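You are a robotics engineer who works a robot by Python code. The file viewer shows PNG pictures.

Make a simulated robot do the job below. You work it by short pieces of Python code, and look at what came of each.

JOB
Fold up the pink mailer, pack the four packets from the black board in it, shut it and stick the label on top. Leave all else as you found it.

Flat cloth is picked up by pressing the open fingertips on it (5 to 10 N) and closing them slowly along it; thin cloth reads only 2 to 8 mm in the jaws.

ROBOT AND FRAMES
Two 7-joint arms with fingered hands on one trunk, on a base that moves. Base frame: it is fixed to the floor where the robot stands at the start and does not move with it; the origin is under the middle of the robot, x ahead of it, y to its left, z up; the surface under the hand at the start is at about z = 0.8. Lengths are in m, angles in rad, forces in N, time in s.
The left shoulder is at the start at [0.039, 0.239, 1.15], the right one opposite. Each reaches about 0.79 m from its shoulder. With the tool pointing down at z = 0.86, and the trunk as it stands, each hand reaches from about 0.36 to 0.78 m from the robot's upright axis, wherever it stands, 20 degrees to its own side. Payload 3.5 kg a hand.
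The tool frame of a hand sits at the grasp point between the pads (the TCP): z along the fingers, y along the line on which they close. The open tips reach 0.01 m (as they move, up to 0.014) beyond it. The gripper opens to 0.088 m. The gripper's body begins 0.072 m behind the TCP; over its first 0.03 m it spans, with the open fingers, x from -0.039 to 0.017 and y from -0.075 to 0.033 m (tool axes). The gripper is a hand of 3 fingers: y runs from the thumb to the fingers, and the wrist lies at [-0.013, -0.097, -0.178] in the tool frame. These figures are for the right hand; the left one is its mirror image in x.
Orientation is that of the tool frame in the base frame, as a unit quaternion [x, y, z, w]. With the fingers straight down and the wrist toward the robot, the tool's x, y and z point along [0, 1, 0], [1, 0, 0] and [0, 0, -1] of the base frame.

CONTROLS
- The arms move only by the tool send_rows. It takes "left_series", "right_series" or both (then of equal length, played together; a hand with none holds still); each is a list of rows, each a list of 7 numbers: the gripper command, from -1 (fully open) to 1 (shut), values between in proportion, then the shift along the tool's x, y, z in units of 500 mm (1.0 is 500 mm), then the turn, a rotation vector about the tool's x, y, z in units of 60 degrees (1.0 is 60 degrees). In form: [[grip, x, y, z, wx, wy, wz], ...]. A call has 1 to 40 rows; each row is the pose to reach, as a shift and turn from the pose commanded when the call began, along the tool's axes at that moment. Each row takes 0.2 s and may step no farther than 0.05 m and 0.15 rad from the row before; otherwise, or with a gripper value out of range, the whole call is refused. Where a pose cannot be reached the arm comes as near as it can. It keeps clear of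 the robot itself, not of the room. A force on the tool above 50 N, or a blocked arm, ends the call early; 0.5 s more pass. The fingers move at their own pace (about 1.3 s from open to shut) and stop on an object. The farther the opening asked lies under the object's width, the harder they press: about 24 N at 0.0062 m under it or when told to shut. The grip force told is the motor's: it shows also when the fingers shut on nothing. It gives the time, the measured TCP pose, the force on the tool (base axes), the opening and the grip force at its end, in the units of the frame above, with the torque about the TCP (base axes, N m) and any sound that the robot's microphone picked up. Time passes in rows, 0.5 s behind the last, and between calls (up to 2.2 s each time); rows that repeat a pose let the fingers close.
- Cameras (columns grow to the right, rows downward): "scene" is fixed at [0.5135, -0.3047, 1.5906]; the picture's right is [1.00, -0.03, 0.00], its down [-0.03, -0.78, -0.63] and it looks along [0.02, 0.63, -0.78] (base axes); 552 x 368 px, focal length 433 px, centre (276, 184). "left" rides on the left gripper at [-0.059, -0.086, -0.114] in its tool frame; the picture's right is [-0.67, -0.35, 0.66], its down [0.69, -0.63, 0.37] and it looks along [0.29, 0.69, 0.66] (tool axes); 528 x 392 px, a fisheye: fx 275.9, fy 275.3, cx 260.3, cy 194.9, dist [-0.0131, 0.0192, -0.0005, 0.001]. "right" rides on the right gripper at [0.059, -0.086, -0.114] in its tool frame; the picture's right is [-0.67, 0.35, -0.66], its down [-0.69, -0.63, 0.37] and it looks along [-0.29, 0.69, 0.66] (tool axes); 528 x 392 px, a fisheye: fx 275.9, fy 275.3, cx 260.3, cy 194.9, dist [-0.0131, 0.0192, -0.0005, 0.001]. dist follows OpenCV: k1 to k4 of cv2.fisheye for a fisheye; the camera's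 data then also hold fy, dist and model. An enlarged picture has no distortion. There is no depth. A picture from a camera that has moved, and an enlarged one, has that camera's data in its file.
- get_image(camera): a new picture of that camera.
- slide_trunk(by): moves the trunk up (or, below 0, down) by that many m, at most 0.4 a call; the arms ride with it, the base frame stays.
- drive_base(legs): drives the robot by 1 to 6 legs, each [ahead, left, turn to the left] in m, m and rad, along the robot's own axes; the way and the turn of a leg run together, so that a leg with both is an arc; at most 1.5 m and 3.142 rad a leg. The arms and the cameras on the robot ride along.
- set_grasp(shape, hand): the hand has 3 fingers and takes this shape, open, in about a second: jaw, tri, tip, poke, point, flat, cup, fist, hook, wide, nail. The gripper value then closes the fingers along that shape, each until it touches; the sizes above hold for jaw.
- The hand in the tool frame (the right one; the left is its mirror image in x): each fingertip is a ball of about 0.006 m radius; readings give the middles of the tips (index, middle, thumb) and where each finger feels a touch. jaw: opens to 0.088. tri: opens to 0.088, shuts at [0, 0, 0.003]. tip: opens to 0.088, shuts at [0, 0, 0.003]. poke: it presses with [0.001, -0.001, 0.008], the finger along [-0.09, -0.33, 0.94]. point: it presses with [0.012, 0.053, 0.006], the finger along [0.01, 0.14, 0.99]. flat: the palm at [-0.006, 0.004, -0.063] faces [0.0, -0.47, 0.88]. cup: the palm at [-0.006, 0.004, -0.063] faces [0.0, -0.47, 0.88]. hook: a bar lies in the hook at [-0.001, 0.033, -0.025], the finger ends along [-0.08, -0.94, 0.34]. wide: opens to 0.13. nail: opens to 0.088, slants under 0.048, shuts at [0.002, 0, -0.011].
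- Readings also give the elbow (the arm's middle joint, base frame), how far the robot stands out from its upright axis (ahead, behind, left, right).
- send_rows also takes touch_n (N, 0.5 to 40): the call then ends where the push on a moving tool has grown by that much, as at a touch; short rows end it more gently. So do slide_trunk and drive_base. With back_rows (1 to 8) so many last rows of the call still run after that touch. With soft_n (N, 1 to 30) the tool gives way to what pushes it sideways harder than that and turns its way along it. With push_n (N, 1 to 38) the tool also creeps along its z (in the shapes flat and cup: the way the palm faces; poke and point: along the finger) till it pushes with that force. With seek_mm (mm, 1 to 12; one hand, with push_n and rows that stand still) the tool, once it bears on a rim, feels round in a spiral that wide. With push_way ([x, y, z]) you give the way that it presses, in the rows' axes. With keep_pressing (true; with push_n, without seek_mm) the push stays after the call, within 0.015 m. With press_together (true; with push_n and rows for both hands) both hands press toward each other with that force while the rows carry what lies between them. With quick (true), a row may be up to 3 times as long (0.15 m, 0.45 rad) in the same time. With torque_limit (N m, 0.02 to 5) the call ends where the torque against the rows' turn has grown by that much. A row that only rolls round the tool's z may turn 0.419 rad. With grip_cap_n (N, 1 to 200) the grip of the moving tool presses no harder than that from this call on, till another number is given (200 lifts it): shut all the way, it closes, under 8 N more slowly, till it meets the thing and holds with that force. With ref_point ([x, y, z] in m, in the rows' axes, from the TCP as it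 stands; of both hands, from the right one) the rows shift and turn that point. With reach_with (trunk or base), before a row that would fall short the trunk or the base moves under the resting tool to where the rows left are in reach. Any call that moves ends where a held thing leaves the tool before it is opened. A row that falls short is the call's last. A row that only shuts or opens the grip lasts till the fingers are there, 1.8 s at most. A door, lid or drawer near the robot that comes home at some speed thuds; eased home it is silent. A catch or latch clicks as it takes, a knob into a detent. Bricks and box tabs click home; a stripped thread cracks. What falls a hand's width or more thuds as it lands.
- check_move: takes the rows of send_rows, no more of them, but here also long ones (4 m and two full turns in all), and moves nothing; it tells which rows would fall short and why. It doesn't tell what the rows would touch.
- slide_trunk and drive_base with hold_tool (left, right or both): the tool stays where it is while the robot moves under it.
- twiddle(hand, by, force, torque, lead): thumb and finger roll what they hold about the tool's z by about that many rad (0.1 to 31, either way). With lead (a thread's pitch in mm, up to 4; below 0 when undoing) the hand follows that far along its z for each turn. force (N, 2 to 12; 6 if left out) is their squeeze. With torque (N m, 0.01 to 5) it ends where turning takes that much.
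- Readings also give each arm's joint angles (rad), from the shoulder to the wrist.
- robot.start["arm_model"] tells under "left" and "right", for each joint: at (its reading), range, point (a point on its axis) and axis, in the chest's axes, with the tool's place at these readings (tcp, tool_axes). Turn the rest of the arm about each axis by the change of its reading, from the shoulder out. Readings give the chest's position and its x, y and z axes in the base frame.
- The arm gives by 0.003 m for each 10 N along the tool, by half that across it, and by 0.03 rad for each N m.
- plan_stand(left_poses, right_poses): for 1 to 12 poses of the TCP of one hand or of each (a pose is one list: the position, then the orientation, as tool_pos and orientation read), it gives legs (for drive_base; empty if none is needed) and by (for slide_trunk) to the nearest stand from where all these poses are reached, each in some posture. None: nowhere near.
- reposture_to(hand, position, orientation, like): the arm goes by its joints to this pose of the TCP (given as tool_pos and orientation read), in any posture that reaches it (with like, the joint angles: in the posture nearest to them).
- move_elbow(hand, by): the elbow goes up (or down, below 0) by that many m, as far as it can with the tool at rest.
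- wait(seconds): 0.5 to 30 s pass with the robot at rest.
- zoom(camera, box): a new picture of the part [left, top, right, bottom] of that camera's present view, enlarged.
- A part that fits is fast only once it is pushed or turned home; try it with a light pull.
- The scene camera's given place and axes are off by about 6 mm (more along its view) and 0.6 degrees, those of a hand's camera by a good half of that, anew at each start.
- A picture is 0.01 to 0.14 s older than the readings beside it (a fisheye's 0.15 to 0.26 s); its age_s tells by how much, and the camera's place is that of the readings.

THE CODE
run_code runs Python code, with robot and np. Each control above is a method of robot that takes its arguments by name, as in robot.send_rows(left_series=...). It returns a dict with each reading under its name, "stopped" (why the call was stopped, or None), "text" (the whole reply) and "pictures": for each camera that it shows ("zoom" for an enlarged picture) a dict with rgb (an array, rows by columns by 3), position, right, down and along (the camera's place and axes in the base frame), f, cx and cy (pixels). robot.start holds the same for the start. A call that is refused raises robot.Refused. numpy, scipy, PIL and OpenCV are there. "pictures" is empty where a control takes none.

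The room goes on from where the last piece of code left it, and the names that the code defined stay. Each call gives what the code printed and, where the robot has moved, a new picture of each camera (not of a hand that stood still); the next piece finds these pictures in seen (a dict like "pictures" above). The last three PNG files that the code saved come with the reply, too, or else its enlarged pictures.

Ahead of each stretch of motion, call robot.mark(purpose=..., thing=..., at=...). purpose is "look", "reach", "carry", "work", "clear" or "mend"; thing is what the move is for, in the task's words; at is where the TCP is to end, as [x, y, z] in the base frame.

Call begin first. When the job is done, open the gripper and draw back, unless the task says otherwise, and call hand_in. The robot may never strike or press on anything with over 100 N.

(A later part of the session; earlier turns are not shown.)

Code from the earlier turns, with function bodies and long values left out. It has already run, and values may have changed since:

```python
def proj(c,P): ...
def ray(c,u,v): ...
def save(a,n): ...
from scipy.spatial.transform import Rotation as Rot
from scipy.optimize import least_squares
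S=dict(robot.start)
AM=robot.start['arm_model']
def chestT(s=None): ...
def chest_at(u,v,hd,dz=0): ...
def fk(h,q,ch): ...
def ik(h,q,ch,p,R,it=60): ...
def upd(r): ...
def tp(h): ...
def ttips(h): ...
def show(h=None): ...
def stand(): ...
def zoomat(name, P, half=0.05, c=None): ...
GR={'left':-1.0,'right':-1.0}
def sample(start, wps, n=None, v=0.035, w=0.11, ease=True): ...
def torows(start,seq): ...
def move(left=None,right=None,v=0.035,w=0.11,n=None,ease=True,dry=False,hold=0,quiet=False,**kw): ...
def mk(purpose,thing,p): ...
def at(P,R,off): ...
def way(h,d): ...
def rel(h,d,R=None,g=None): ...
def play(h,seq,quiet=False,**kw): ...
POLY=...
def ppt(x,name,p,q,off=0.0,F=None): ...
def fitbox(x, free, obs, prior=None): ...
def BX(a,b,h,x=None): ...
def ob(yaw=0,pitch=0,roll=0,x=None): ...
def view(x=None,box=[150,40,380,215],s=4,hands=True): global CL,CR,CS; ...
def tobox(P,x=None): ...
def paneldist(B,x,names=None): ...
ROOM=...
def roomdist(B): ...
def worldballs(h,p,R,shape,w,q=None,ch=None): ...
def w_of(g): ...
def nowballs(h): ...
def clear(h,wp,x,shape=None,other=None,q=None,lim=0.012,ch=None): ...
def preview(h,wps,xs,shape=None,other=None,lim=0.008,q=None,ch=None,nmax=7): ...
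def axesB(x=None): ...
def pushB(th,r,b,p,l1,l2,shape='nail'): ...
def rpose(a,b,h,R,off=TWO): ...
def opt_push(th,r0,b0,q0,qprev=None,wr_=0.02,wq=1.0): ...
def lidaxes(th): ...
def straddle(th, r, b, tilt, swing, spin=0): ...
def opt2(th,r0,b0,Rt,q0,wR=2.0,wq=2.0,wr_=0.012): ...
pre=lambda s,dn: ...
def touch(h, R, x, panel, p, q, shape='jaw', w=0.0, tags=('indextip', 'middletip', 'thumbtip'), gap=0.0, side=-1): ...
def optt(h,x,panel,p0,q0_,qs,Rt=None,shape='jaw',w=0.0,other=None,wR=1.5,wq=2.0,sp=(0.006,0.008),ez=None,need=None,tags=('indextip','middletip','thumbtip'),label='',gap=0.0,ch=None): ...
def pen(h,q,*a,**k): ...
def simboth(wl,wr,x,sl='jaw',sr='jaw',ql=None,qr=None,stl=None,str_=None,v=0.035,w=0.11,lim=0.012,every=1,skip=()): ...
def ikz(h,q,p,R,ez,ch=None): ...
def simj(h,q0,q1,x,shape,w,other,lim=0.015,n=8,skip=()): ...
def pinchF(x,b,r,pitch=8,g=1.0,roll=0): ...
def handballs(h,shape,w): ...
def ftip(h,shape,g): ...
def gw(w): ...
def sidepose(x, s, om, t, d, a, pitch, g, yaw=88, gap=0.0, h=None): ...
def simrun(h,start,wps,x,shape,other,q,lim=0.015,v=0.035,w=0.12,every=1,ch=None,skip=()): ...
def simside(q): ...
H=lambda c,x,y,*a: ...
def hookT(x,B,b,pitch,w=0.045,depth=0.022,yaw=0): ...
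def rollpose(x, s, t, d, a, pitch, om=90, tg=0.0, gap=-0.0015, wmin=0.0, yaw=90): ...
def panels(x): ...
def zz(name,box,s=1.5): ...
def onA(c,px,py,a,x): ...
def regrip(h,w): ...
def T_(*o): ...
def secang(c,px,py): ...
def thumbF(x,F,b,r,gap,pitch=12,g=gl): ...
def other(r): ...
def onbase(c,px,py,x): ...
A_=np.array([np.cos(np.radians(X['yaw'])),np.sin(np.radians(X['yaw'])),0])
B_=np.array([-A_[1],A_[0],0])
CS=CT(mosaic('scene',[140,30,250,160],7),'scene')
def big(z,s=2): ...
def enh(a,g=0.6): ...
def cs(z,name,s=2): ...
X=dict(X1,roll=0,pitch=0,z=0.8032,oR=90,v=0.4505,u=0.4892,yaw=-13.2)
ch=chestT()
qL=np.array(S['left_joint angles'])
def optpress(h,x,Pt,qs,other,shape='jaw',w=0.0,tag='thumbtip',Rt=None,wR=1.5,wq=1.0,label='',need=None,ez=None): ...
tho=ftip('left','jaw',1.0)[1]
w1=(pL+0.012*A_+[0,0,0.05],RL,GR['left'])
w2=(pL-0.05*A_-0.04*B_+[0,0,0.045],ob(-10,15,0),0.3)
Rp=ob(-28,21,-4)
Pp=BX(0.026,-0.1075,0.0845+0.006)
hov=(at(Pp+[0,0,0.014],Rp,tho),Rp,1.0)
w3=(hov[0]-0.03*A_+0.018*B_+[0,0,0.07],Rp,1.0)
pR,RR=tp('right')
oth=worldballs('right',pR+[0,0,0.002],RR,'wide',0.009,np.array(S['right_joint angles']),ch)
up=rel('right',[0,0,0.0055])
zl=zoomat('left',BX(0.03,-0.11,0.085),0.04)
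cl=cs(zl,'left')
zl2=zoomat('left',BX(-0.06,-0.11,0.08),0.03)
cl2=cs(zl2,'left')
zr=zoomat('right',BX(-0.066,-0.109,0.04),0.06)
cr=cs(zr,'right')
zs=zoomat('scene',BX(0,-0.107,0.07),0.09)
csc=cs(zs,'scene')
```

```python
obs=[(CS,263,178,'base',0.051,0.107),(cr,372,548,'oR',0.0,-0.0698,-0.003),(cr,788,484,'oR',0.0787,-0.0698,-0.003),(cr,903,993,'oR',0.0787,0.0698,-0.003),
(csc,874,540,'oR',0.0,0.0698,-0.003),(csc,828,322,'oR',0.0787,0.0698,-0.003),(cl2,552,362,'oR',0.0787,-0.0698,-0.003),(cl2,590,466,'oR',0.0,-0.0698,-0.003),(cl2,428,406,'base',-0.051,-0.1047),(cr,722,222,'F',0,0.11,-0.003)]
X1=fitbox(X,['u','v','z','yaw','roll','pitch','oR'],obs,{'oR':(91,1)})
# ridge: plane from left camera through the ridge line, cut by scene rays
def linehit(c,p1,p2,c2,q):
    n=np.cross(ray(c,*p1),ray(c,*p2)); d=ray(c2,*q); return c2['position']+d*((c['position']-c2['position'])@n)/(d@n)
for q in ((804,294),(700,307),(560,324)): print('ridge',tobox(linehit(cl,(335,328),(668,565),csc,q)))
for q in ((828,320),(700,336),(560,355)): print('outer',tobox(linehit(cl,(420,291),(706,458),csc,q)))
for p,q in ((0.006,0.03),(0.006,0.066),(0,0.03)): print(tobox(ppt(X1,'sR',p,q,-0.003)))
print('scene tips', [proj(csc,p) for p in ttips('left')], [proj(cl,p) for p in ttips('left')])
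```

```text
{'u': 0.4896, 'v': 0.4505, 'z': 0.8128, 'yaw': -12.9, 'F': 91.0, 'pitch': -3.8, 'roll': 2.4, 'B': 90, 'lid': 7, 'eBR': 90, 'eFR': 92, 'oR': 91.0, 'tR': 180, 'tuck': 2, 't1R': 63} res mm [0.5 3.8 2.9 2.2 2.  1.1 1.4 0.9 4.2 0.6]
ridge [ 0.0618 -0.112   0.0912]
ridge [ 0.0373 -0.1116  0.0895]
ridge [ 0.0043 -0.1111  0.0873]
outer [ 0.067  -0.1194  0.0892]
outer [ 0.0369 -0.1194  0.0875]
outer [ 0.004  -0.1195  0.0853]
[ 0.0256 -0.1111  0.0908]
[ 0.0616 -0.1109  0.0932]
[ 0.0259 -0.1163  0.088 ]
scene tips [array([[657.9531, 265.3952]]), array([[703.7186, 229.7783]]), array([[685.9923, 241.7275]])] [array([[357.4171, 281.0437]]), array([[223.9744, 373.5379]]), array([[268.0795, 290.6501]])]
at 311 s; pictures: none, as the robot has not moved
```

```python
p,R=tp('left'); way=-np.array([0,0,1.])+0.15*B_+0.1*A_; way/=np.linalg.norm(way)
tgt=p+0.0008*B_-[0,0,0.006]
mk('work','inner wall of the pink mailer',p-[0,0,0.022])
r=play('left',[(tgt,R,1.0)]*12,push_n=22,push_way=list(R.T@way)); print(other(r)); show('right')
print([tobox(p) for p in ttips('left')],S['left_touch'])
zl2=zoomat('left',BX(-0.06,-0.11,0.08),0.03); cl2=cs(zl2,'left'); save(enh(cl2['rgb'],0.8),'a.png')
zr=zoomat('right',BX(-0.066,-0.109,0.04),0.06); cr=cs(zr,'right'); save(cr['rgb'],'b.png')
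zs=zoomat('scene',BX(0,-0.107,0.07),0.09); csc=cs(zs,'scene'); save(csc['rgb'],'c.png')
```

```text
left p [0.5004 0.3389 0.8895] y [ 0.718 -0.592  0.366] z [ 0.235 -0.288 -0.928] F [-1.6 -1.9 21.4] w 0.0001 gf 23.7 elb [0.13  0.559 1.035] q [ 0.69  0.72 -0.78  1.62  1.59 -0.72 -0.29]
t 313.6 stopped None chest z 1.2152
   touch [[-0.0018, 0.0013, 0.0044], None, None] ['heard: click, click']
['heard: click, click']
right p [0.465  0.342  0.8176] y [ 0.293  0.954 -0.059] z [ 0.425 -0.185 -0.886] F [3.4 3.4 3.1] w 0.0133 gf 11.8 elb [ 0.385 -0.007  1.023] q [ 0.94  0.15 -1.23  1.4   0.58 -1.36  0.79]
t 313.6 stopped None chest z 1.2152
[array([ 0.0333, -0.1102,  0.0846]), array([ 0.0429, -0.0973,  0.0841]), array([ 0.0405, -0.1063,  0.0882])] [[-0.0018, 0.0013, 0.0044], None, None]
at 314 s; pictures: scene, left, a.png, b.png, c.png
```

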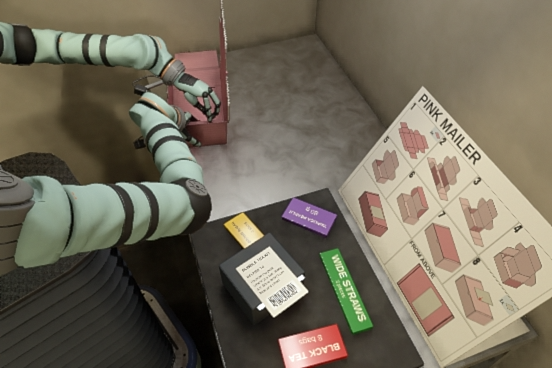

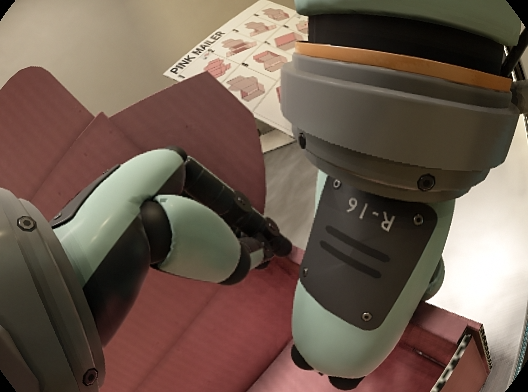

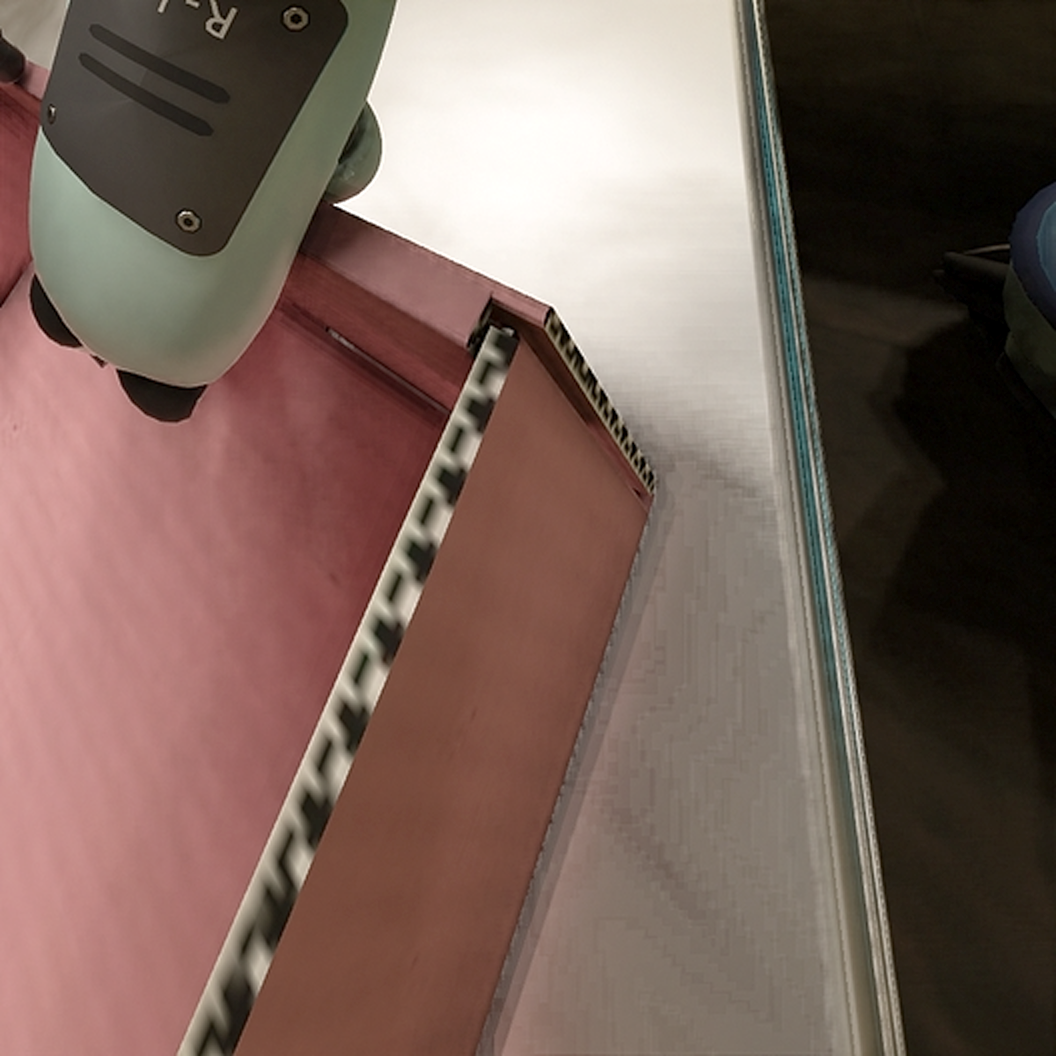

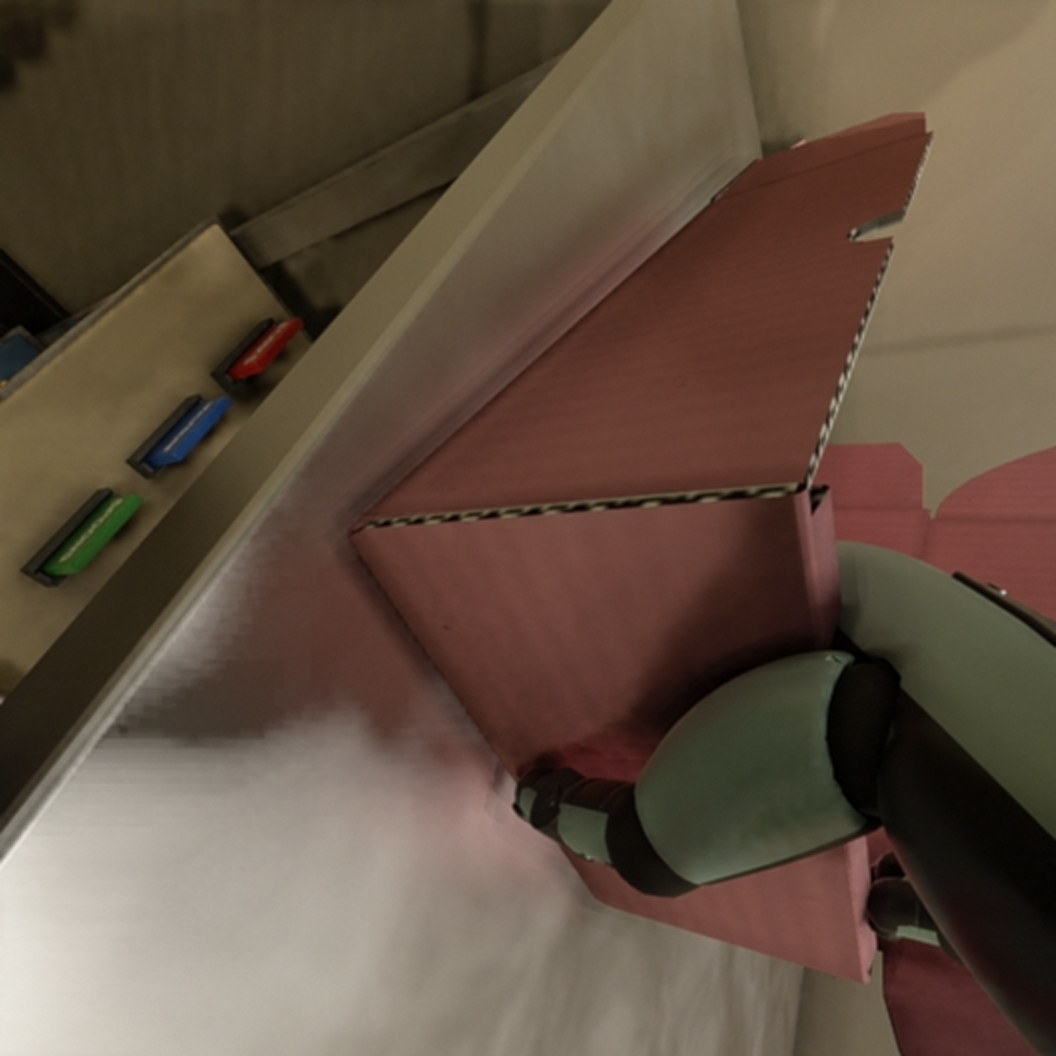

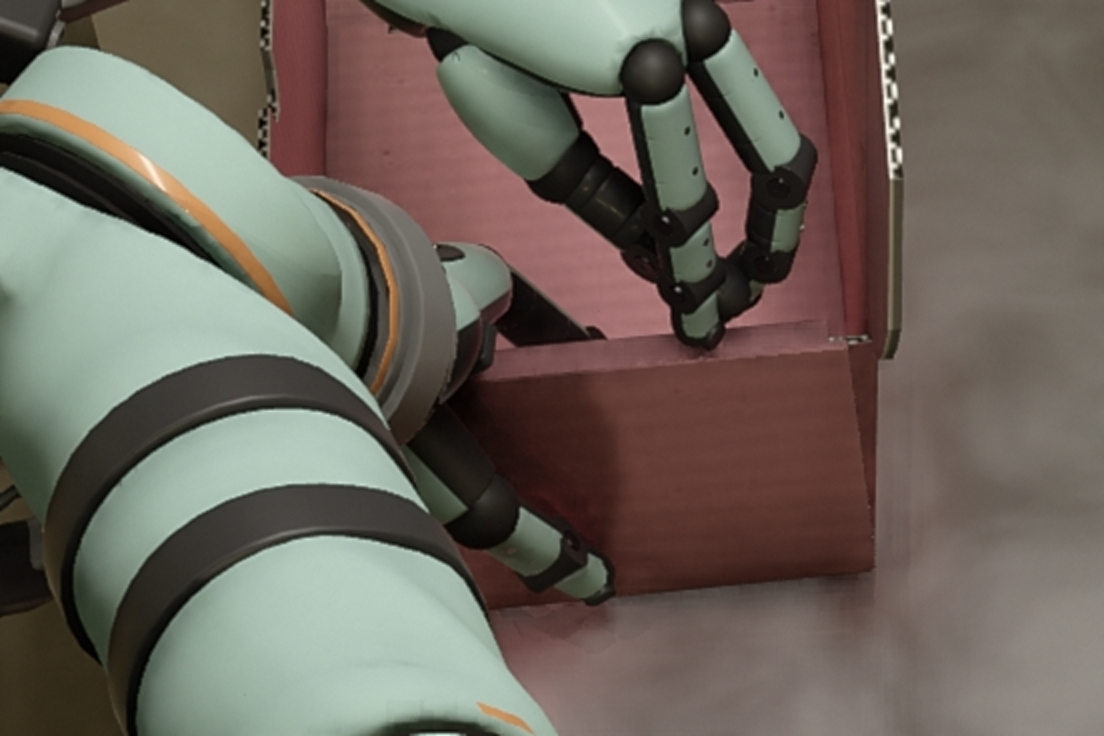

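```python
print(ROOM, POLY['eBL'],POLY['eFL'],POLY['iL'],POLY['dL'],POLY['tuck'],POLY['lid'])
print(np.array(AM['left']['range']))
```

```text
{'board': ([(0.382, 0.105), (0.715, 0.105), (0.715, -0.35), (0.382, -0.35)], 0.813), 'disp': ([(np.float64(0.41157820653567817), np.float64(-0.04861190742107601)), (np.float64(0.4490517314662782), np.float64(-0.16891043164010247)), (np.float64(0.5674407553008757), np.float64(-0.13203172456554377)), (np.float64(0.5299672303702757), np.float64(-0.011733200346517293))], 0.893), 'label': ([(np.float64(0.44408688568098853), np.float64(-0.07040756606617495)), (np.float64(0.4778986333157657), np.float64(-0.17985817845488633)), (np.float64(0.5499543284435902), np.float64(-0.15755368212258183)), (np.float64(0.5158389690348265), np.float64(-0.04894285655104601))], 0.893), 'pur': ([(np.float64(0.6202122446683611), np.float64(0.08649750436110973)), (np.float64(0.6905495296605085), np.float64(0.010013093689452112)), (np.float64(0.6482750991068787), np.float64(-0.027936992971916267)), (np.float64(0.5774521790896189), np.float64(0.04819922115890232))], 0.83), 'yel': ([(np.float64(0.5022314331179243), np.float64(0.08748457375550775)), (np.float64(0.5275259848180168), np.float64(0.012375878822005333)), (np.float64(0.4819397750696076), np.float64(-0.003343901370259868)), (np.float64(0.45573289518467136), np.float64(0.07246721419568618))], 0.83), 'grn': ([(np.float64(0.6185379772807389), np.float64(-0.06312675566255342)), (np.float64(0.6573080530257419), np.float64(-0.06590676190181899)), (np.float64(0.64789597785361), np.float64(-0.23349832756990638)), (np.float64(0.6087048470275731), np.float64(-0.22978601511912314))], 0.83), 'table': ([(0.38, 0.71), (0.96, 0.71), (0.96, -0.37), (0.38, -0.37)], 0.8)} [(0, 0.003), (0.061, 0.003), (0.065, 0.007), (0.065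, 0.059), (0.04, 0.072), (0, 0.075)] [(0, 0.003), (0.061, 0.003), (0.065, 0.007), (0.065, 0.059), (0.04, 0.072), (0, 0.075)] [(0, -0.066), (0.0765, -0.063), (0.0765, -0.05), (0.08, -0.048), (0.08, -0.025), (0.0765, -0.023), (0.0765, 0.023), (0.08, 0.025), (0.08, 0.048), (0.0765, 0.05), (0.0765, 0.063), (0, 0.066)] [(0, 0.003), (0.012, 0.004), (0.028, 0.012), (0.046, 0.028), (0.069, 0.059), (0.069, 0.103), (0, 0.127)] [(0, -0.098), (0.0515, -0.098), (0.0656, -0.092), (0.0715, -0.078), (0.0715, 0.078), (0.0656, 0.092), (0.0515, 0.098), (0, 0.098)] [(0, -0.103), (0.1345, -0.103), (0.1345, 0.103), (0, 0.103)]
[[-1.1519  2.9671]
 [-0.4014  2.5656]
 [-2.5656  2.5656]
 [ 0.0349  2.5133]
 [-2.8623  2.8623]
 [-2.8623  2.8623]
 [-3.002   3.002 ]]
at 314 s; pictures: none, as the robot has not moved
```

```python
obs=[(cr,353,533,'oR',0.0,-0.0698,-0.003),(cr,795,494,'oR',0.0787,-0.0698,-0.003),(cr,860,981,'oR',0.0787,0.0698,-0.003),
(csc,873,571,'oR',0.0,0.0698,-0.003),(csc,850,349,'oR',0.0787,0.0698,-0.003),(cl2,555,312,'oR',0.0787,-0.0698,-0.003),(cl2,658,487,'oR',0.0,-0.0698,-0.003),(cr,712,203,'F',0,0.11,-0.003)]
X1=fitbox(X,['u','v','z','yaw','roll','pitch','oR'],obs,{'oR':(91,1)})
X=dict(X,u=X1['u'],v=X1['v'],yaw=X1['yaw'],B=85,lid=3,t1R=76,F=91)
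print(stand(), chestT()[0])
def leftseq(x,yaw=88):
    x=dict(x,eBL=80,eFL=80); o=[]
    o.append(sidepose(x,'L',6,0,0.066,0,25,gw(0.06),yaw))
    o.append(sidepose(x,'L',45,0,0.04,0,25,gw(0.06),yaw))
    o.append(sidepose(x,'L',90,20,0.04,0,20,gw(0.09),yaw))
    for t,d,pt in ((70,0.05,10),(110,0.055,0),(150,0.06,-3),(180,0.06,-3)): o.append(rollpose(x,'L',t,d,0,pt,yaw=yaw)[:2])
    return o
def solveq(h,wp,q0,ch,vmax=0.63):
    p,R,g=wp; rg=np.array(AM[h]['range'])
    def f(y):
        a,B_,P,_=fk(h,y,ch); return np.r_[(a-p)*1000,Rot.from_matrix(B_@R.T).as_rotvec()*300,max(P[3][1]-vmax,0)*300,(y-q0)*1.0,max(y[5]+0.5,0)*10,max(y[3]-2.35,0)*20]
    o=least_squares(f,np.clip(q0,rg[:,0]+.051,rg[:,1]-.051),bounds=(rg[:,0]+.05,rg[:,1]-.05)); return o.x,np.abs(o.fun[:6]).max()
for st in ((0.049,0.11,19.4),(0.04,0.11,0),(0.04,0.18,-15)):
  for by in (-13,0,10):
    chh=chest_at(*st,0.067); x=dict(X,u=0.49,v=0.25,yaw=by); q=np.array([0.9,0.5,-1.1,1.6,0.8,-1.2,0.5]); print(st,by)
    for i,(wp,xx) in enumerate(leftseq(x)):
        q,e=solveq('left',wp,q,chh)
        if i in(0,2,4,6): print('   ',i,round(e,1),np.round(q,1),np.round(fk('left',q,chh)[2][3],2))
```

```text
{'u': 0.4879, 'v': 0.4518, 'z': 0.8077, 'yaw': -12.6, 'F': 91.0, 'pitch': 0.3, 'roll': 2.4, 'B': 90, 'lid': 7, 'eBR': 90, 'eFR': 92, 'oR': 90.6, 'tR': 180, 'tuck': 2, 't1R': 63} res mm [1.8 2.2 0.9 0.4 1.3 2.  2.8 0.4]
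[ 0.0491  0.1096 19.3996] [0.0429 0.1044 1.2152]
(0.049, 0.11, 19.4) -13
    0 70.9 [ 1.2  0.5 -1.   0.2  2.8 -2.1 -1.6] [0.27 0.5  1.1 ]
    2 0.0 [ 1.3  0.4 -0.8  0.5  2.8 -2.1 -1.2] [0.29 0.48 1.12]
    4 0.0 [ 1.1  0.5 -0.9  1.1  2.2 -1.7 -1. ] [0.26 0.51 1.09]
    6 0.0 [ 1.1  0.4 -1.   0.9  2.2 -1.6 -1.1] [0.27 0.49 1.07]
(0.049, 0.11, 19.4) 0
    0 30.1 [ 1.1  0.5 -0.8  0.2  2.8 -2.1 -1.5] [0.25 0.52 1.08]
    2 0.0 [ 1.   0.7 -0.7  1.1  2.5 -1.7 -1. ] [0.21 0.56 1.07]
    4 0.0 [ 1.   0.6 -0.9  1.3  2.1 -1.5 -0.7] [0.23 0.54 1.07]
    6 0.0 [ 1.   0.6 -0.9  1.2  2.  -1.5 -0.9] [0.22 0.53 1.05]
(0.049, 0.11, 19.4) 10
    0 2.4 [ 1.   0.5  0.1  0.2  2.1 -2.2 -1.4] [0.23 0.53 1.07]
    2 0.0 [ 0.7  0.5 -0.1  1.4  2.2 -2.  -0.6] [0.16 0.51 0.99]
    4 0.0 [ 0.7  0.3 -0.4  1.5  1.8 -1.9 -0.4] [0.19 0.48 0.99]
    6 0.0 [ 0.7  0.3 -0.4  1.4  1.6 -1.9 -0.6] [0.18 0.47 0.98]
(0.04, 0.11, 0) -13
    0 41.8 [ 0.9  0.8 -0.6  0.2  2.8 -2.2 -1.5] [0.33 0.51 1.08]
    2 0.0 [ 0.7  0.9 -0.4  1.1  2.6 -2.  -1. ] [0.28 0.55 1.06]
    4 0.0 [ 0.7  0.8 -0.5  1.5  2.1 -1.8 -0.7] [0.27 0.53 1.04]
    6 0.0 [ 0.6  0.7 -0.5  1.4  2.  -1.8 -0.9] [0.27 0.52 1.03]
(0.04, 0.11, 0) 0
    0 8.5 [ 0.8  0.7  0.7  0.2  1.8 -2.4 -1.4] [0.3  0.53 1.07]
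    2 0.0 [ 0.4  0.6  0.2  1.5  2.4 -2.3 -0.5] [0.22 0.51 0.98]
    4 0.0 [ 0.5  0.4  0.   1.7  1.9 -2.2 -0.4] [0.22 0.46 0.96]
    6 0.0 [ 0.4  0.4  0.1  1.6  1.8 -2.2 -0.6] [0.21 0.45 0.95]
(0.04, 0.11, 0) 10
    0 0.0 [ 0.3  0.8  0.2  0.8  2.5 -2.1 -1.2] [0.19 0.55 1.01]
    2 0.0 [ 0.2  0.7  0.1  1.7  2.3 -1.8 -0.6] [0.16 0.55 0.99]
    4 0.0 [ 0.4  0.7 -0.1  1.8  1.8 -1.8 -0.3] [0.2  0.52 0.99]
    6 0.0 [ 0.3  0.6 -0.1  1.7  1.7 -1.8 -0.5] [0.19 0.51 0.97]
(0.04, 0.18, -15) -13
    0 8.7 [ 0.7  0.8  0.9  0.2  1.7 -2.6 -1.4] [0.38 0.54 1.07]
    2 79.3 [ 1.   0.7  0.1  0.1  2.4 -2.6 -1.1] [0.44 0.48 1.11]
    4 114.3 [ 1.1  0.5 -0.   0.1  1.9 -2.1 -1.2] [0.45 0.41 1.11]
    6 94.2 [ 1.1  0.5  0.   0.1  1.7 -2.  -1.4] [0.44 0.42 1.09]
(0.04, 0.18, -15) 0
    0 1.2 [ 0.7  1.4 -1.6  1.  -0.3  1.6  0.1] [0.33 0.64 1.14]
    2 0.6 [ 1.5  1.6 -2.2  1.8 -0.   0.8  0.5] [0.34 0.63 1.28]
    4 0.4 [ 1.8  1.3 -2.4  2.  -0.1  0.3  1.1] [0.4  0.57 1.29]
    6 0.4 [ 1.6  1.3 -2.3  1.9 -0.1  0.2  1. ] [0.41 0.57 1.26]
(0.04, 0.18, -15) 10
    0 1.1 [ 0.9  1.5 -2.1  1.3  0.3  1.4 -0.1] [0.33 0.64 1.19]
    2 0.6 [ 1.7  1.7 -2.5  2.   0.4  0.7  0.3] [0.32 0.64 1.29]
    4 0.2 [ 1.7  1.4 -2.4  2.1  0.   0.   1.2] [0.39 0.58 1.29]
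    6 0.2 [ 1.5  1.4 -2.3  2.  -0.   0.   1.2] [0.4  0.58 1.25]
at 314 s; pictures: none, as the robot has not moved
```

```python
XT=dict(X,u=0.48,v=0.252,yaw=3,roll=0,z=0.8032)
def carry(x0,x1,p,R):
    F0=panels(x0)['base'];F1=panels(x1)['base']; R0=np.array(F0[1:]).T;R1=np.array(F1[1:]).T; D=R1@R0.T
    return F1[0]+D@(p-F0[0]),D@R
pR,RR=tp('right'); pR2,RR2=carry(X,XT,pR,RR); qR=np.array(S['right_joint angles']); ch=chestT()
qR2,e=ik('right',qR,ch,pR2,RR2); print(pR2,e,np.round(qR2,2),np.round(fk('right',qR2,ch)[2][3],2)); print([c for c in clear('right',(pR2,RR2,gw(0.013)),XT,'wide',None,qR2,0.04)[2] if c[2] in ROOM])
oth=worldballs('right',pR2,RR2,'wide',0.009,qR2,ch)
q=np.array([0.9,0.6,-0.8,1.6,1.5,-1.2,0.3]); EB={}
for e_,Rt in ((0,ob(-35,15,0,XT)),(30,ob(-30,15,0,XT)),(60,ob(-25,15,0,XT)),(90,ob(-20,15,0,XT)),(125,ob(-15,20,0,XT)),(158,ob(-10,25,0,XT))):
    q,wp=optt('left',dict(XT,eBL=e_),'eBL',0.048,0.05,q,Rt,'jaw',0.012,oth,label=f'eBL{e_}'); EB[e_]=(q,wp)
```

```text
[0.4875 0.1401 0.8176] 7.192864963907868e-05 [ 0.79  0.88 -1.3   1.98  0.57 -0.96  0.48] [ 0.41 -0.22  1.07]
[(7, 'indextip', 'table'), (10, 'thumbtip', 'table'), (12, 'middletip', 'table'), (13, 'index', 'table'), (15, 'thumbtip', 'board'), (16, 'thumb', 'board'), (20, 'middle', 'table'), (20, 'thumb', 'table'), (32, 'thumb', 'yel'), (34, 'thumbtip', 'yel')]
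eBL0 cost 3.1 [ 0.7  0.6 -0.6  1.2  1.4 -0.8  0.1] pq [ 0.053  0.064 -0.   ] z [ 0.18 -0.37 -0.91] y [ 0.97 -0.1   0.23] elb [0.16 0.53 1.03] [(8, 'palm', 'dL')]
eBL30 cost 0.7 [ 0.8  0.6 -0.7  1.2  1.7 -1.   0.1] pq [ 0.049  0.053 -0.   ] z [-0.03 -0.43 -0.9 ] y [ 0.98 -0.19  0.06] elb [0.17 0.53 1.04] [(8, 'palm', 'dL')]
eBL60 cost 0.3 [ 0.7  0.7 -0.7  1.4  1.6 -1.   0.1] pq [ 0.048  0.05  -0.   ] z [-0.05 -0.31 -0.95] y [ 0.93 -0.36  0.07] elb [0.15 0.55 1.04] [(12, 'palm', 'dL')]
eBL90 cost 0.2 [ 0.7  0.7 -0.7  1.5  1.6 -1.   0.1] pq [ 0.048  0.05  -0.   ] z [-0.03 -0.32 -0.95] y [ 0.91 -0.4   0.11] elb [0.13 0.55 1.03] []
eBL125 cost 0.4 [ 0.6  0.6 -0.6  1.5  1.5 -0.8  0. ] pq [ 0.048  0.05  -0.   ] z [ 0.09 -0.46 -0.89] y [ 0.93 -0.29  0.24] elb [0.11 0.53 1.  ] []
eBL158 cost 0.6 [ 0.5  0.5 -0.6  1.5  1.4 -0.6 -0.1] pq [ 0.048  0.05  -0.   ] z [ 0.28 -0.48 -0.83] y [ 0.89 -0.2   0.42] elb [0.1  0.5  0.97] []
at 314 s; pictures: none, as the robot has not moved
```

```python
def dualear(x,eB,eF,y0,gapB=0.0,pB=0.046,hB=0.05,pF=0.046,hF=0.05,freeT=False,roll=-12,pitch=3,yaw=0,wmax=0.128,label=''):
    xx=dict(x,eBL=eB,eFL=eF or 0); F=panels(xx)
    def geo(y):
        R=ob(y[3],y[4],y[5],x); g=gw(np.clip(y[6],0,0.13)); B,T=worldballs('left',y[:3],R,'wide',w_of(g)); return R,g,B,T
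    def con(B,T,k,tags,tiptags):
        o,d,l,n=F[k]; m=np.isin(T,tags); D=paneldist(B[m],xx,[k])[k]; tb=B[np.isin(T,tiptags)]; s=(tb[:,:3]-o)@n; wt=np.exp((s-s.max())/0.004); wt/=wt.sum(); c=wt@(tb[:,:3]-o)
        return -0.0005*np.log(np.exp(-D/0.0005).sum()),c@d,c@l,s.max()
    def f(y):
        R,g,B,T=geo(y); D,p,q,s=con(B,T,'eBL',('index','middle','indextip','middletip'),('indextip','middletip'))
        r=[(D-gapB)/0.0005,(p-pB)/0.004,(q-hB)/0.005,max(s+0.008+gapB,0)/0.001]
        D,p,q,s=con(B,T,'eFL',('thumb','thumbtip'),('thumbtip',))
        if freeT: r+=[max(0.012-D,0)/0.001,(y[6]-wmax)/0.005,0,0]
        else: r+=[D/0.0005,(p-pF)/0.004,(q-hF)/0.005,max(s+0.008,0)/0.001]
        pd=paneldist(B,xx,['F','B','lid','dL','base','oL']); r+=list(np.maximum(0.006-np.min(list(pd.values()),0),0)/0.002)
        return np.r_[r,(y[3]-yaw)/6,(y[4]-pitch)/6,(y[5]-roll)/4,max(y[6]-wmax,0)/0.001]
    o=least_squares(f,y0,x_scale=[.001,.001,.001,1,1,1,.001]); R,g,B,T=geo(o.x)
    print(label,eB,eF,'cost %.1f'%o.cost,np.round(tobox(o.x[:3],x),3),np.round(o.x[3:6]),round(o.x[6],3),np.round(con(B,T,'eBL',('index','middle','indextip','middletip'),('indextip','middletip')),3),np.round(con(B,T,'eFL',('thumb','thumbtip'),('thumbtip',)),3))
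    return o.x,(o.x[:3].copy(),R,g),xx
def earplan(x):
    K=[]; y=np.r_[BX(0.02,0.18,0.06,x),-18,0,-12,0.125]
    y,wp,xx=dualear(x,0,None,y,gapB=0.005,freeT=True,yaw=-18,pitch=-3,hB=0.052,pB=0.045); K.append((wp,xx))
    y,wp,xx=dualear(x,38,None,np.r_[y[:3]-0.035*np.array(panels(x)['base'][1]),y[3:]],freeT=True,yaw=-20,pitch=0); K.append((wp,xx))
    for eB,eF,yw in ((50,12,-10),(68,50,-5),(90,85,0),(115,113,0),(138,138,0),(156,156,0)):
        xx=dict(x,eBL=eB,eFL=eF); Pf=ppt(xx,'eBL',0.046,0.05,-0.01); Pt=ppt(xx,'eFL',0.046,0.05,-0.01)
        y=np.r_[(Pf+Pt)/2,yw,3,-12,np.linalg.norm(Pf-Pt)-0.012]
        y,wp,xx=dualear(x,eB,eF,y,yaw=yw,hB=0.054 if eB>60 else 0.05); K.append((wp,xx))
    return K
K=earplan(XT); q=np.array([0.7,0.6,-0.6,1.4,1.4,-0.8,0.3])
for wp,xx in K:
    q,e,o=clear('left',wp,xx,'wide',oth,q,0.015); print(round(e,4),np.round(q,1),np.round(fk('left',q,ch)[2][3],2),[k for k in o if not k[2].startswith('e')][:5])
```

```text
0 None cost 0.0 [0.041 0.175 0.04 ] [-18.  -3. -12.] 0.128 [ 0.005  0.045  0.052 -0.031] [0.044 0.089 0.059 0.048]
 38 None cost 0.0 [-0.006  0.18   0.038] [-20.  -0. -12.] 0.128 [-0.     0.046  0.05  -0.015] [0.024 0.096 0.053 0.001]
 50 12 cost 0.8 [-0.015  0.155  0.04 ] [ -3.   2. -12.] 0.119 [-0.     0.045  0.051 -0.014] [-0.     0.048  0.049 -0.019]
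 68 50 cost 0.1 [-0.002  0.143  0.052] [ -6.   5. -12.] 0.065 [ 0.     0.046  0.053 -0.009] [-0.     0.046  0.051 -0.009]
 90 85 cost 0.3 [0.003 0.124 0.053] [ -1.   5. -12.] 0.04 [ 0.     0.046  0.052 -0.009] [-0.     0.046  0.052 -0.009]
 115 113 cost 0.3 [0.003 0.102 0.053] [  1.   6. -12.] 0.038 [-0.     0.046  0.052 -0.009] [ 0.     0.046  0.052 -0.01 ]
 138 138 cost 0.2 [0.003 0.084 0.053] [  1.   5. -12.] 0.055 [-0.     0.046  0.053 -0.009] [ 0.     0.046  0.051 -0.01 ]
 156 156 cost 0.1 [0.003 0.073 0.052] [  0.   5. -12.] 0.077 [-0.     0.046  0.053 -0.009] [-0.     0.046  0.051 -0.009]
0.0 [ 0.8  0.7 -0.7  1.3  1.5 -1.1  0.3] [0.16 0.55 1.05] []
0.0001 [ 0.6  0.8 -0.7  1.6  1.4 -1.   0.3] [0.11 0.57 1.04] []
0.0001 [ 0.5  0.8 -0.7  1.8  1.  -1.1  0.9] [0.09 0.56 1.02] []
0.0 [ 0.6  0.7 -0.7  1.8  1.  -1.   0.8] [0.1  0.56 1.02] []
0.0 [ 0.5  0.7 -0.7  1.8  0.8 -1.1  1. ] [0.1  0.54 1.01] []
0.0 [ 0.5  0.6 -0.7  1.8  0.8 -1.2  1.1] [0.11 0.52 0.99] []
0.0 [ 0.5  0.5 -0.7  1.8  0.7 -1.2  1.1] [0.11 0.51 0.99] []
0.0 [ 0.6  0.5 -0.7  1.8  0.8 -1.3  1.1] [0.12 0.51 0.99] []
at 314 s; pictures: none, as the robot has not moved
```

```python
def earplan(x):
    K=[]; a_,b_=panels(x)['base'][1:3]; y=np.r_[BX(0.04,0.18,0.056,x),-20,3,-12,0.095]
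    y,wp,xx=dualear(x,0,None,y,gapB=0.006,freeT=True,yaw=-22,pitch=5,hB=0.054,pB=0.046,wmax=0.092); K.append((wp,xx))
    y,wp,xx=dualear(x,36,None,np.r_[y[:3]-0.035*a_,y[3:]],freeT=True,yaw=-28,pitch=4,hB=0.054,wmax=0.10); K.append((wp,xx))
    xx=dict(x,eBL=72,eFL=0); Pf=ppt(xx,'eBL',0.05,0.054,-0.009); Pt=ppt(xx,'eFL',0.083,0.056,-0.019); d=Pf-Pt
    R=ob(np.degrees(np.arctan2(d@b_,d@a_)),4,-12,x); w=np.linalg.norm(d)-0.012; f,t=ftip('left','wide',gw(w)); print('w',w,np.degrees(np.arctan2(d@b_,d@a_)))
    K.append(((at(Pt,R,t),R,gw(w)),xx))
    for eB,eF,yw in ((76,6,-12),(82,48,-8),(92,88,0),(115,113,0),(138,138,0),(156,156,0)):
        xx=dict(x,eBL=eB,eFL=eF); Pf=ppt(xx,'eBL',0.046,0.05,-0.01); Pt=ppt(xx,'eFL',0.046,0.05,-0.01)
        y=np.r_[(Pf+Pt)/2,yw,3,-12,np.linalg.norm(Pf-Pt)-0.012]
        y,wp,xx=dualear(x,eB,eF,y,yaw=yw,hB=0.053,hF=0.055 if eF<20 else 0.052,pB=0.048 if eB<90 else 0.046); K.append((wp,xx))
    return K
def earsim(K,x,start=None):
    # push the ears quasi-statically along the sampled path
    seq=sample(start or K[0][0],[k[0] for k in K[(0 if start else 1):]],v=0.006,w=0.04,ease=False); eB=eF=0
    for i,wp in enumerate(seq):
        B,T=worldballs('left',wp[0],wp[1],'wide',w_of(wp[2]))
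        while paneldist(B,dict(x,eBL=eB),['eBL'])['eBL'].min()<0 and eB<175: eB+=1
        while paneldist(B,dict(x,eFL=eF),['eFL'])['eFL'].min()<0 and eF<175: eF+=1
        xx=dict(x,eBL=eB,eFL=eF); F=panels(xx); s=''
        for k,tg in (('eBL','indextip'),('eFL','thumbtip')):
            o,d,l,n=F[k]; c=B[T==tg][-1,:3]-o; s+=' %s p%.3f h%.3f s%.3f d%.3f'%(k,c@d,c@l,c@n,paneldist(B,xx,[k])[k].min())
        if i%2==0 or i==len(seq)-1: print(i,eB,eF,s,'oth %.3f'%min(v.min() for v in paneldist(B,xx,['F','B','lid','dL','base']).values()))
K=earplan(XT); earsim(K,XT)
```

```text
0 None cost 0.0 [0.049 0.175 0.046] [-22.   5. -12.] 0.092 [ 0.006  0.046  0.054 -0.02 ] [0.066 0.084 0.047 0.071]
 36 None cost 0.0 [0.009 0.181 0.047] [-28.   4. -12.] 0.1 [ 0.     0.046  0.054 -0.011] [0.037 0.097 0.05  0.031]
w 0.1196845149377077 -26.614556509726008
 76 6 cost 0.0 [-0.024  0.145  0.05 ] [-12.   2. -12.] 0.103 [-0.     0.048  0.053 -0.009] [-0.     0.046  0.055 -0.015]
 82 48 cost 0.6 [-0.006  0.138  0.053] [-14.   4. -12.] 0.062 [ 0.     0.048  0.052 -0.009] [-0.     0.044  0.053 -0.009]
 92 88 cost 0.1 [0.003 0.122 0.054] [ -0.   4. -12.] 0.039 [ 0.     0.046  0.052 -0.009] [-0.     0.046  0.053 -0.009]
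 115 113 cost 0.1 [0.003 0.102 0.054] [  1.   5. -12.] 0.038 [-0.     0.046  0.052 -0.009] [ 0.     0.046  0.053 -0.01 ]
 138 138 cost 0.1 [0.003 0.084 0.053] [  1.   4. -12.] 0.054 [-0.     0.046  0.052 -0.009] [ 0.     0.046  0.053 -0.01 ]
 156 156 cost 0.0 [0.003 0.073 0.053] [  0.   3. -12.] 0.076 [-0.     0.046  0.053 -0.009] [ 0.     0.046  0.052 -0.009]
0 0 0  eBL p0.043 h0.052 s-0.015 d0.001 eFL p0.085 h0.043 s0.064 d0.061 oth 0.015
2 14 0  eBL p0.040 h0.052 s-0.014 d0.000 eFL p0.089 h0.044 s0.051 d0.051 oth 0.019
4 27 0  eBL p0.041 h0.052 s-0.013 d0.001 eFL p0.093 h0.045 s0.039 d0.042 oth 0.025
6 38 0  eBL p0.044 h0.052 s-0.011 d0.001 eFL p0.097 h0.046 s0.027 d0.035 oth 0.032
8 49 0  eBL p0.044 h0.055 s-0.010 d0.000 eFL p0.093 h0.049 s0.014 d0.025 oth 0.036
10 60 0  eBL p0.045 h0.058 s-0.009 d0.000 eFL p0.089 h0.052 s0.001 d0.017 oth 0.040
12 71 0  eBL p0.048 h0.061 s-0.010 d0.001 eFL p0.085 h0.055 s-0.013 d0.014 oth 0.043
14 75 0  eBL p0.050 h0.060 s-0.009 d0.000 eFL p0.077 h0.055 s-0.018 d0.010 oth 0.044
16 75 0  eBL p0.048 h0.057 s-0.009 d0.000 eFL p0.065 h0.054 s-0.016 d0.003 oth 0.043
18 76 2  eBL p0.047 h0.054 s-0.010 d0.001 eFL p0.054 h0.052 s-0.016 d0.001 oth 0.042
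20 78 15  eBL p0.047 h0.050 s-0.010 d0.001 eFL p0.042 h0.049 s-0.016 d0.001 oth 0.039
22 81 39  eBL p0.048 h0.050 s-0.009 d0.000 eFL p0.042 h0.049 s-0.010 d0.000 oth 0.036
24 84 58  eBL p0.047 h0.050 s-0.010 d0.001 eFL p0.042 h0.050 s-0.010 d0.000 oth 0.037
26 87 72  eBL p0.047 h0.050 s-0.010 d0.001 eFL p0.042 h0.050 s-0.009 d0.000 oth 0.036
28 91 85  eBL p0.046 h0.050 s-0.010 d0.001 eFL p0.045 h0.050 s-0.010 d0.001 oth 0.036
30 101 98  eBL p0.046 h0.050 s-0.009 d0.000 eFL p0.045 h0.050 s-0.010 d0.000 oth 0.034
32 115 113  eBL p0.047 h0.050 s-0.010 d0.001 eFL p0.046 h0.050 s-0.010 d0.001 oth 0.033
34 130 129  eBL p0.046 h0.050 s-0.009 d0.000 eFL p0.045 h0.050 s-0.009 d0.000 oth 0.030
36 147 147  eBL p0.048 h0.051 s-0.009 d0.000 eFL p0.046 h0.049 s-0.010 d0.001 oth 0.025
37 156 156  eBL p0.049 h0.052 s-0.009 d0.000 eFL p0.046 h0.049 s-0.009 d0.000 oth 0.021
at 314 s; pictures: none, as the robot has not moved
```

```python
At,Bt=panels(XT)['base'][1:3]
pre=(K[0][0][0]+0.045*Bt-0.035*At+[0,0,0.055],K[0][0][1],0.0)
pL,RL=tp('left'); l1=(pL+[0,0,0.035]-0.015*A_,RL,0.6); l2=(pL*0.4+pre[0]*0.6+[-0.025,0,0.03],ob(-25,12,-8),0.0)
def xmix(x0,x1,f): return {k:(x0[k]+(x1[k]-x0[k])*f if k in x1 else x0[k]) for k in x0}
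n=18; sl=sample(tp('left')+(1.0,),[l1,l2,pre],n)
fr=np.clip((np.arange(1,n+1)-3)/(n-3),0,1); fr=fr*fr*(3-2*fr)
X0=dict(X,roll=0,z=0.8032)
sr=[carry(X0,xmix(X0,XT,f),pR+[0,0,0.001*min(i,2)/2],RR)+(1.0,) for i,f in enumerate(fr)]
ql=np.array(S['left_joint angles']); qr=qR.copy()
for i in range(n):
    xx=xmix(X0,XT,fr[i]); ql,e,o=clear('left',sl[i],xx,'jaw',None,ql,0.02); ot=worldballs('left',sl[i][0],sl[i][1],'jaw',w_of(sl[i][2]),ql)
    qr,e2,o2=clear('right',sr[i][:2]+(gw(0.013),),xx,'wide',ot,qr,0.025)
    print(i,np.round(fk('left',ql,ch)[2][3],2),o[:3],'|',round(e2,4),np.round(qr,1),np.round(fk('right',qr,ch)[2][3],2),[k for k in o2 if k[2].startswith('other') or (k[2] in ROOM and k[2]!='table')][:3])
```

```text
0 [0.13 0.56 1.04] [(-1, 'thumbtip', 'sR'), (0, 'thumbtip', 'iR'), (4, 'middletip', 'sR')] | 0.0 [ 0.9  0.1 -1.2  1.4  0.6 -1.4  0.8] [ 0.38 -0.01  1.02] [(14, 'palm', 'other_thumb'), (20, 'palm', 'other_thumbtip'), (24, 'middle', 'other_thumb')]
1 [0.12 0.57 1.05] [(9, 'thumbtip', 'sR'), (11, 'thumbtip', 'iR'), (15, 'thumbtip', 'oR')] | 0.0 [ 0.9  0.1 -1.2  1.4  0.6 -1.4  0.8] [ 0.38 -0.01  1.02] [(14, 'palm', 'other_thumb'), (15, 'palm', 'other_thumbtip')]
2 [0.12 0.57 1.05] [] | 0.0 [ 0.9  0.1 -1.2  1.4  0.6 -1.4  0.8] [ 0.38 -0.01  1.02] [(15, 'palm', 'other_thumbtip'), (17, 'palm', 'other_thumb')]
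3 [0.12 0.58 1.06] [] | 0.0 [ 0.9  0.2 -1.2  1.4  0.6 -1.4  0.8] [ 0.38 -0.01  1.02] [(14, 'palm', 'other_thumbtip'), (20, 'palm', 'other_thumb')]
4 [0.11 0.58 1.06] [] | 0.0001 [ 0.9  0.2 -1.2  1.4  0.6 -1.4  0.8] [ 0.39 -0.02  1.02] [(19, 'palm', 'other_thumbtip')]
5 [0.11 0.59 1.07] [] | 0.0 [ 0.9  0.2 -1.2  1.5  0.6 -1.4  0.8] [ 0.39 -0.03  1.02] []
6 [0.11 0.59 1.08] [] | 0.0 [ 0.9  0.3 -1.2  1.5  0.6 -1.3  0.8] [ 0.4  -0.05  1.02] []
7 [0.11 0.6  1.08] [] | 0.0 [ 0.9  0.3 -1.2  1.6  0.6 -1.3  0.7] [ 0.4  -0.06  1.02] []
8 [0.11 0.6  1.09] [] | 0.0 [ 0.9  0.4 -1.3  1.7  0.6 -1.3  0.7] [ 0.41 -0.09  1.03] []
9 [0.1  0.6  1.09] [] | 0.0 [ 0.9  0.5 -1.3  1.7  0.6 -1.3  0.7] [ 0.41 -0.11  1.03] []
10 [0.1  0.6  1.09] [] | 0.0 [ 0.8  0.6 -1.3  1.8  0.6 -1.2  0.7] [ 0.41 -0.13  1.03] []
11 [0.11 0.6  1.09] [] | 0.0 [ 0.8  0.6 -1.3  1.8  0.6 -1.2  0.6] [ 0.41 -0.15  1.04] []
12 [0.11 0.6  1.1 ] [] | 0.0 [ 0.8  0.7 -1.3  1.9  0.6 -1.1  0.6] [ 0.41 -0.17  1.05] []
13 [0.11 0.61 1.1 ] [] | 0.0 [ 0.8  0.8 -1.3  1.9  0.6 -1.1  0.6] [ 0.41 -0.19  1.05] []
14 [0.11 0.61 1.1 ] [] | 0.0 [ 0.8  0.8 -1.3  1.9  0.6 -1.   0.5] [ 0.41 -0.2   1.06] []
15 [0.11 0.61 1.1 ] [] | 0.0 [ 0.8  0.8 -1.3  2.   0.6 -1.   0.5] [ 0.41 -0.21  1.07] [(25, 'thumbtip', 'board')]
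16 [0.11 0.61 1.1 ] [] | 0.0001 [ 0.8  0.9 -1.3  2.   0.6 -1.   0.5] [ 0.41 -0.22  1.07] [(18, 'thumbtip', 'board'), (19, 'thumb', 'board')]
17 [0.11 0.6  1.1 ] [] | 0.0 [ 0.8  0.9 -1.3  2.   0.6 -1.   0.5] [ 0.41 -0.22  1.07] [(16, 'thumbtip', 'board'), (17, 'thumb', 'board')]
at 314 s; pictures: none, as the robot has not moved
```

```python
def both(sl,sr,**kw):
    r=upd(robot.send_rows(left_series=torows(tp('left'),sl),right_series=torows(tp('right'),sr),**kw)); GR['left']=sl[-1][2]; GR['right']=sr[-1][2]
    show(); print(other(r),S['left_touch'],S['right_touch']); return r
sl2=[(p+[0,0,0.006*min(i+1,2)/2],R,g) for i,(p,R,g) in enumerate(sl)]
mk('carry','pink mailer',sr[-1][0])
r=both(sl2,sr,grip_cap_n=200)
X=dict(XT); view(X,box=[130,50,360,225])
```

```text
left p [0.4833 0.4714 0.901 ] y [ 0.948 -0.31   0.077] z [ 0.008 -0.219 -0.976] F [ 0.  -0.3 -0.1] w 0.0431 gf 0.0 elb [0.112 0.607 1.097] q [ 0.78  0.98 -0.82  1.57  1.67 -0.91  0.16]
right p [0.4895 0.1402 0.8204] y [ 0.019  0.998 -0.062] z [ 0.473 -0.064 -0.879] F [0.1 0.5 2.2] w 0.0094 gf 23.2 elb [ 0.415 -0.221  1.081] q [ 0.81  0.9  -1.32  2.    0.55 -0.96  0.51]
t 317.8 stopped None chest z 1.2151
[] [[-0.0018, 0.0013, 0.0044], None, None] [[0.0042, 0.0064, 0.0032], [-0.0087, 0.0039, 0.002], [0.0043, -0.0046, 0.0019]]
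at 318 s; pictures: scene, right, left, a.png, b.png
```

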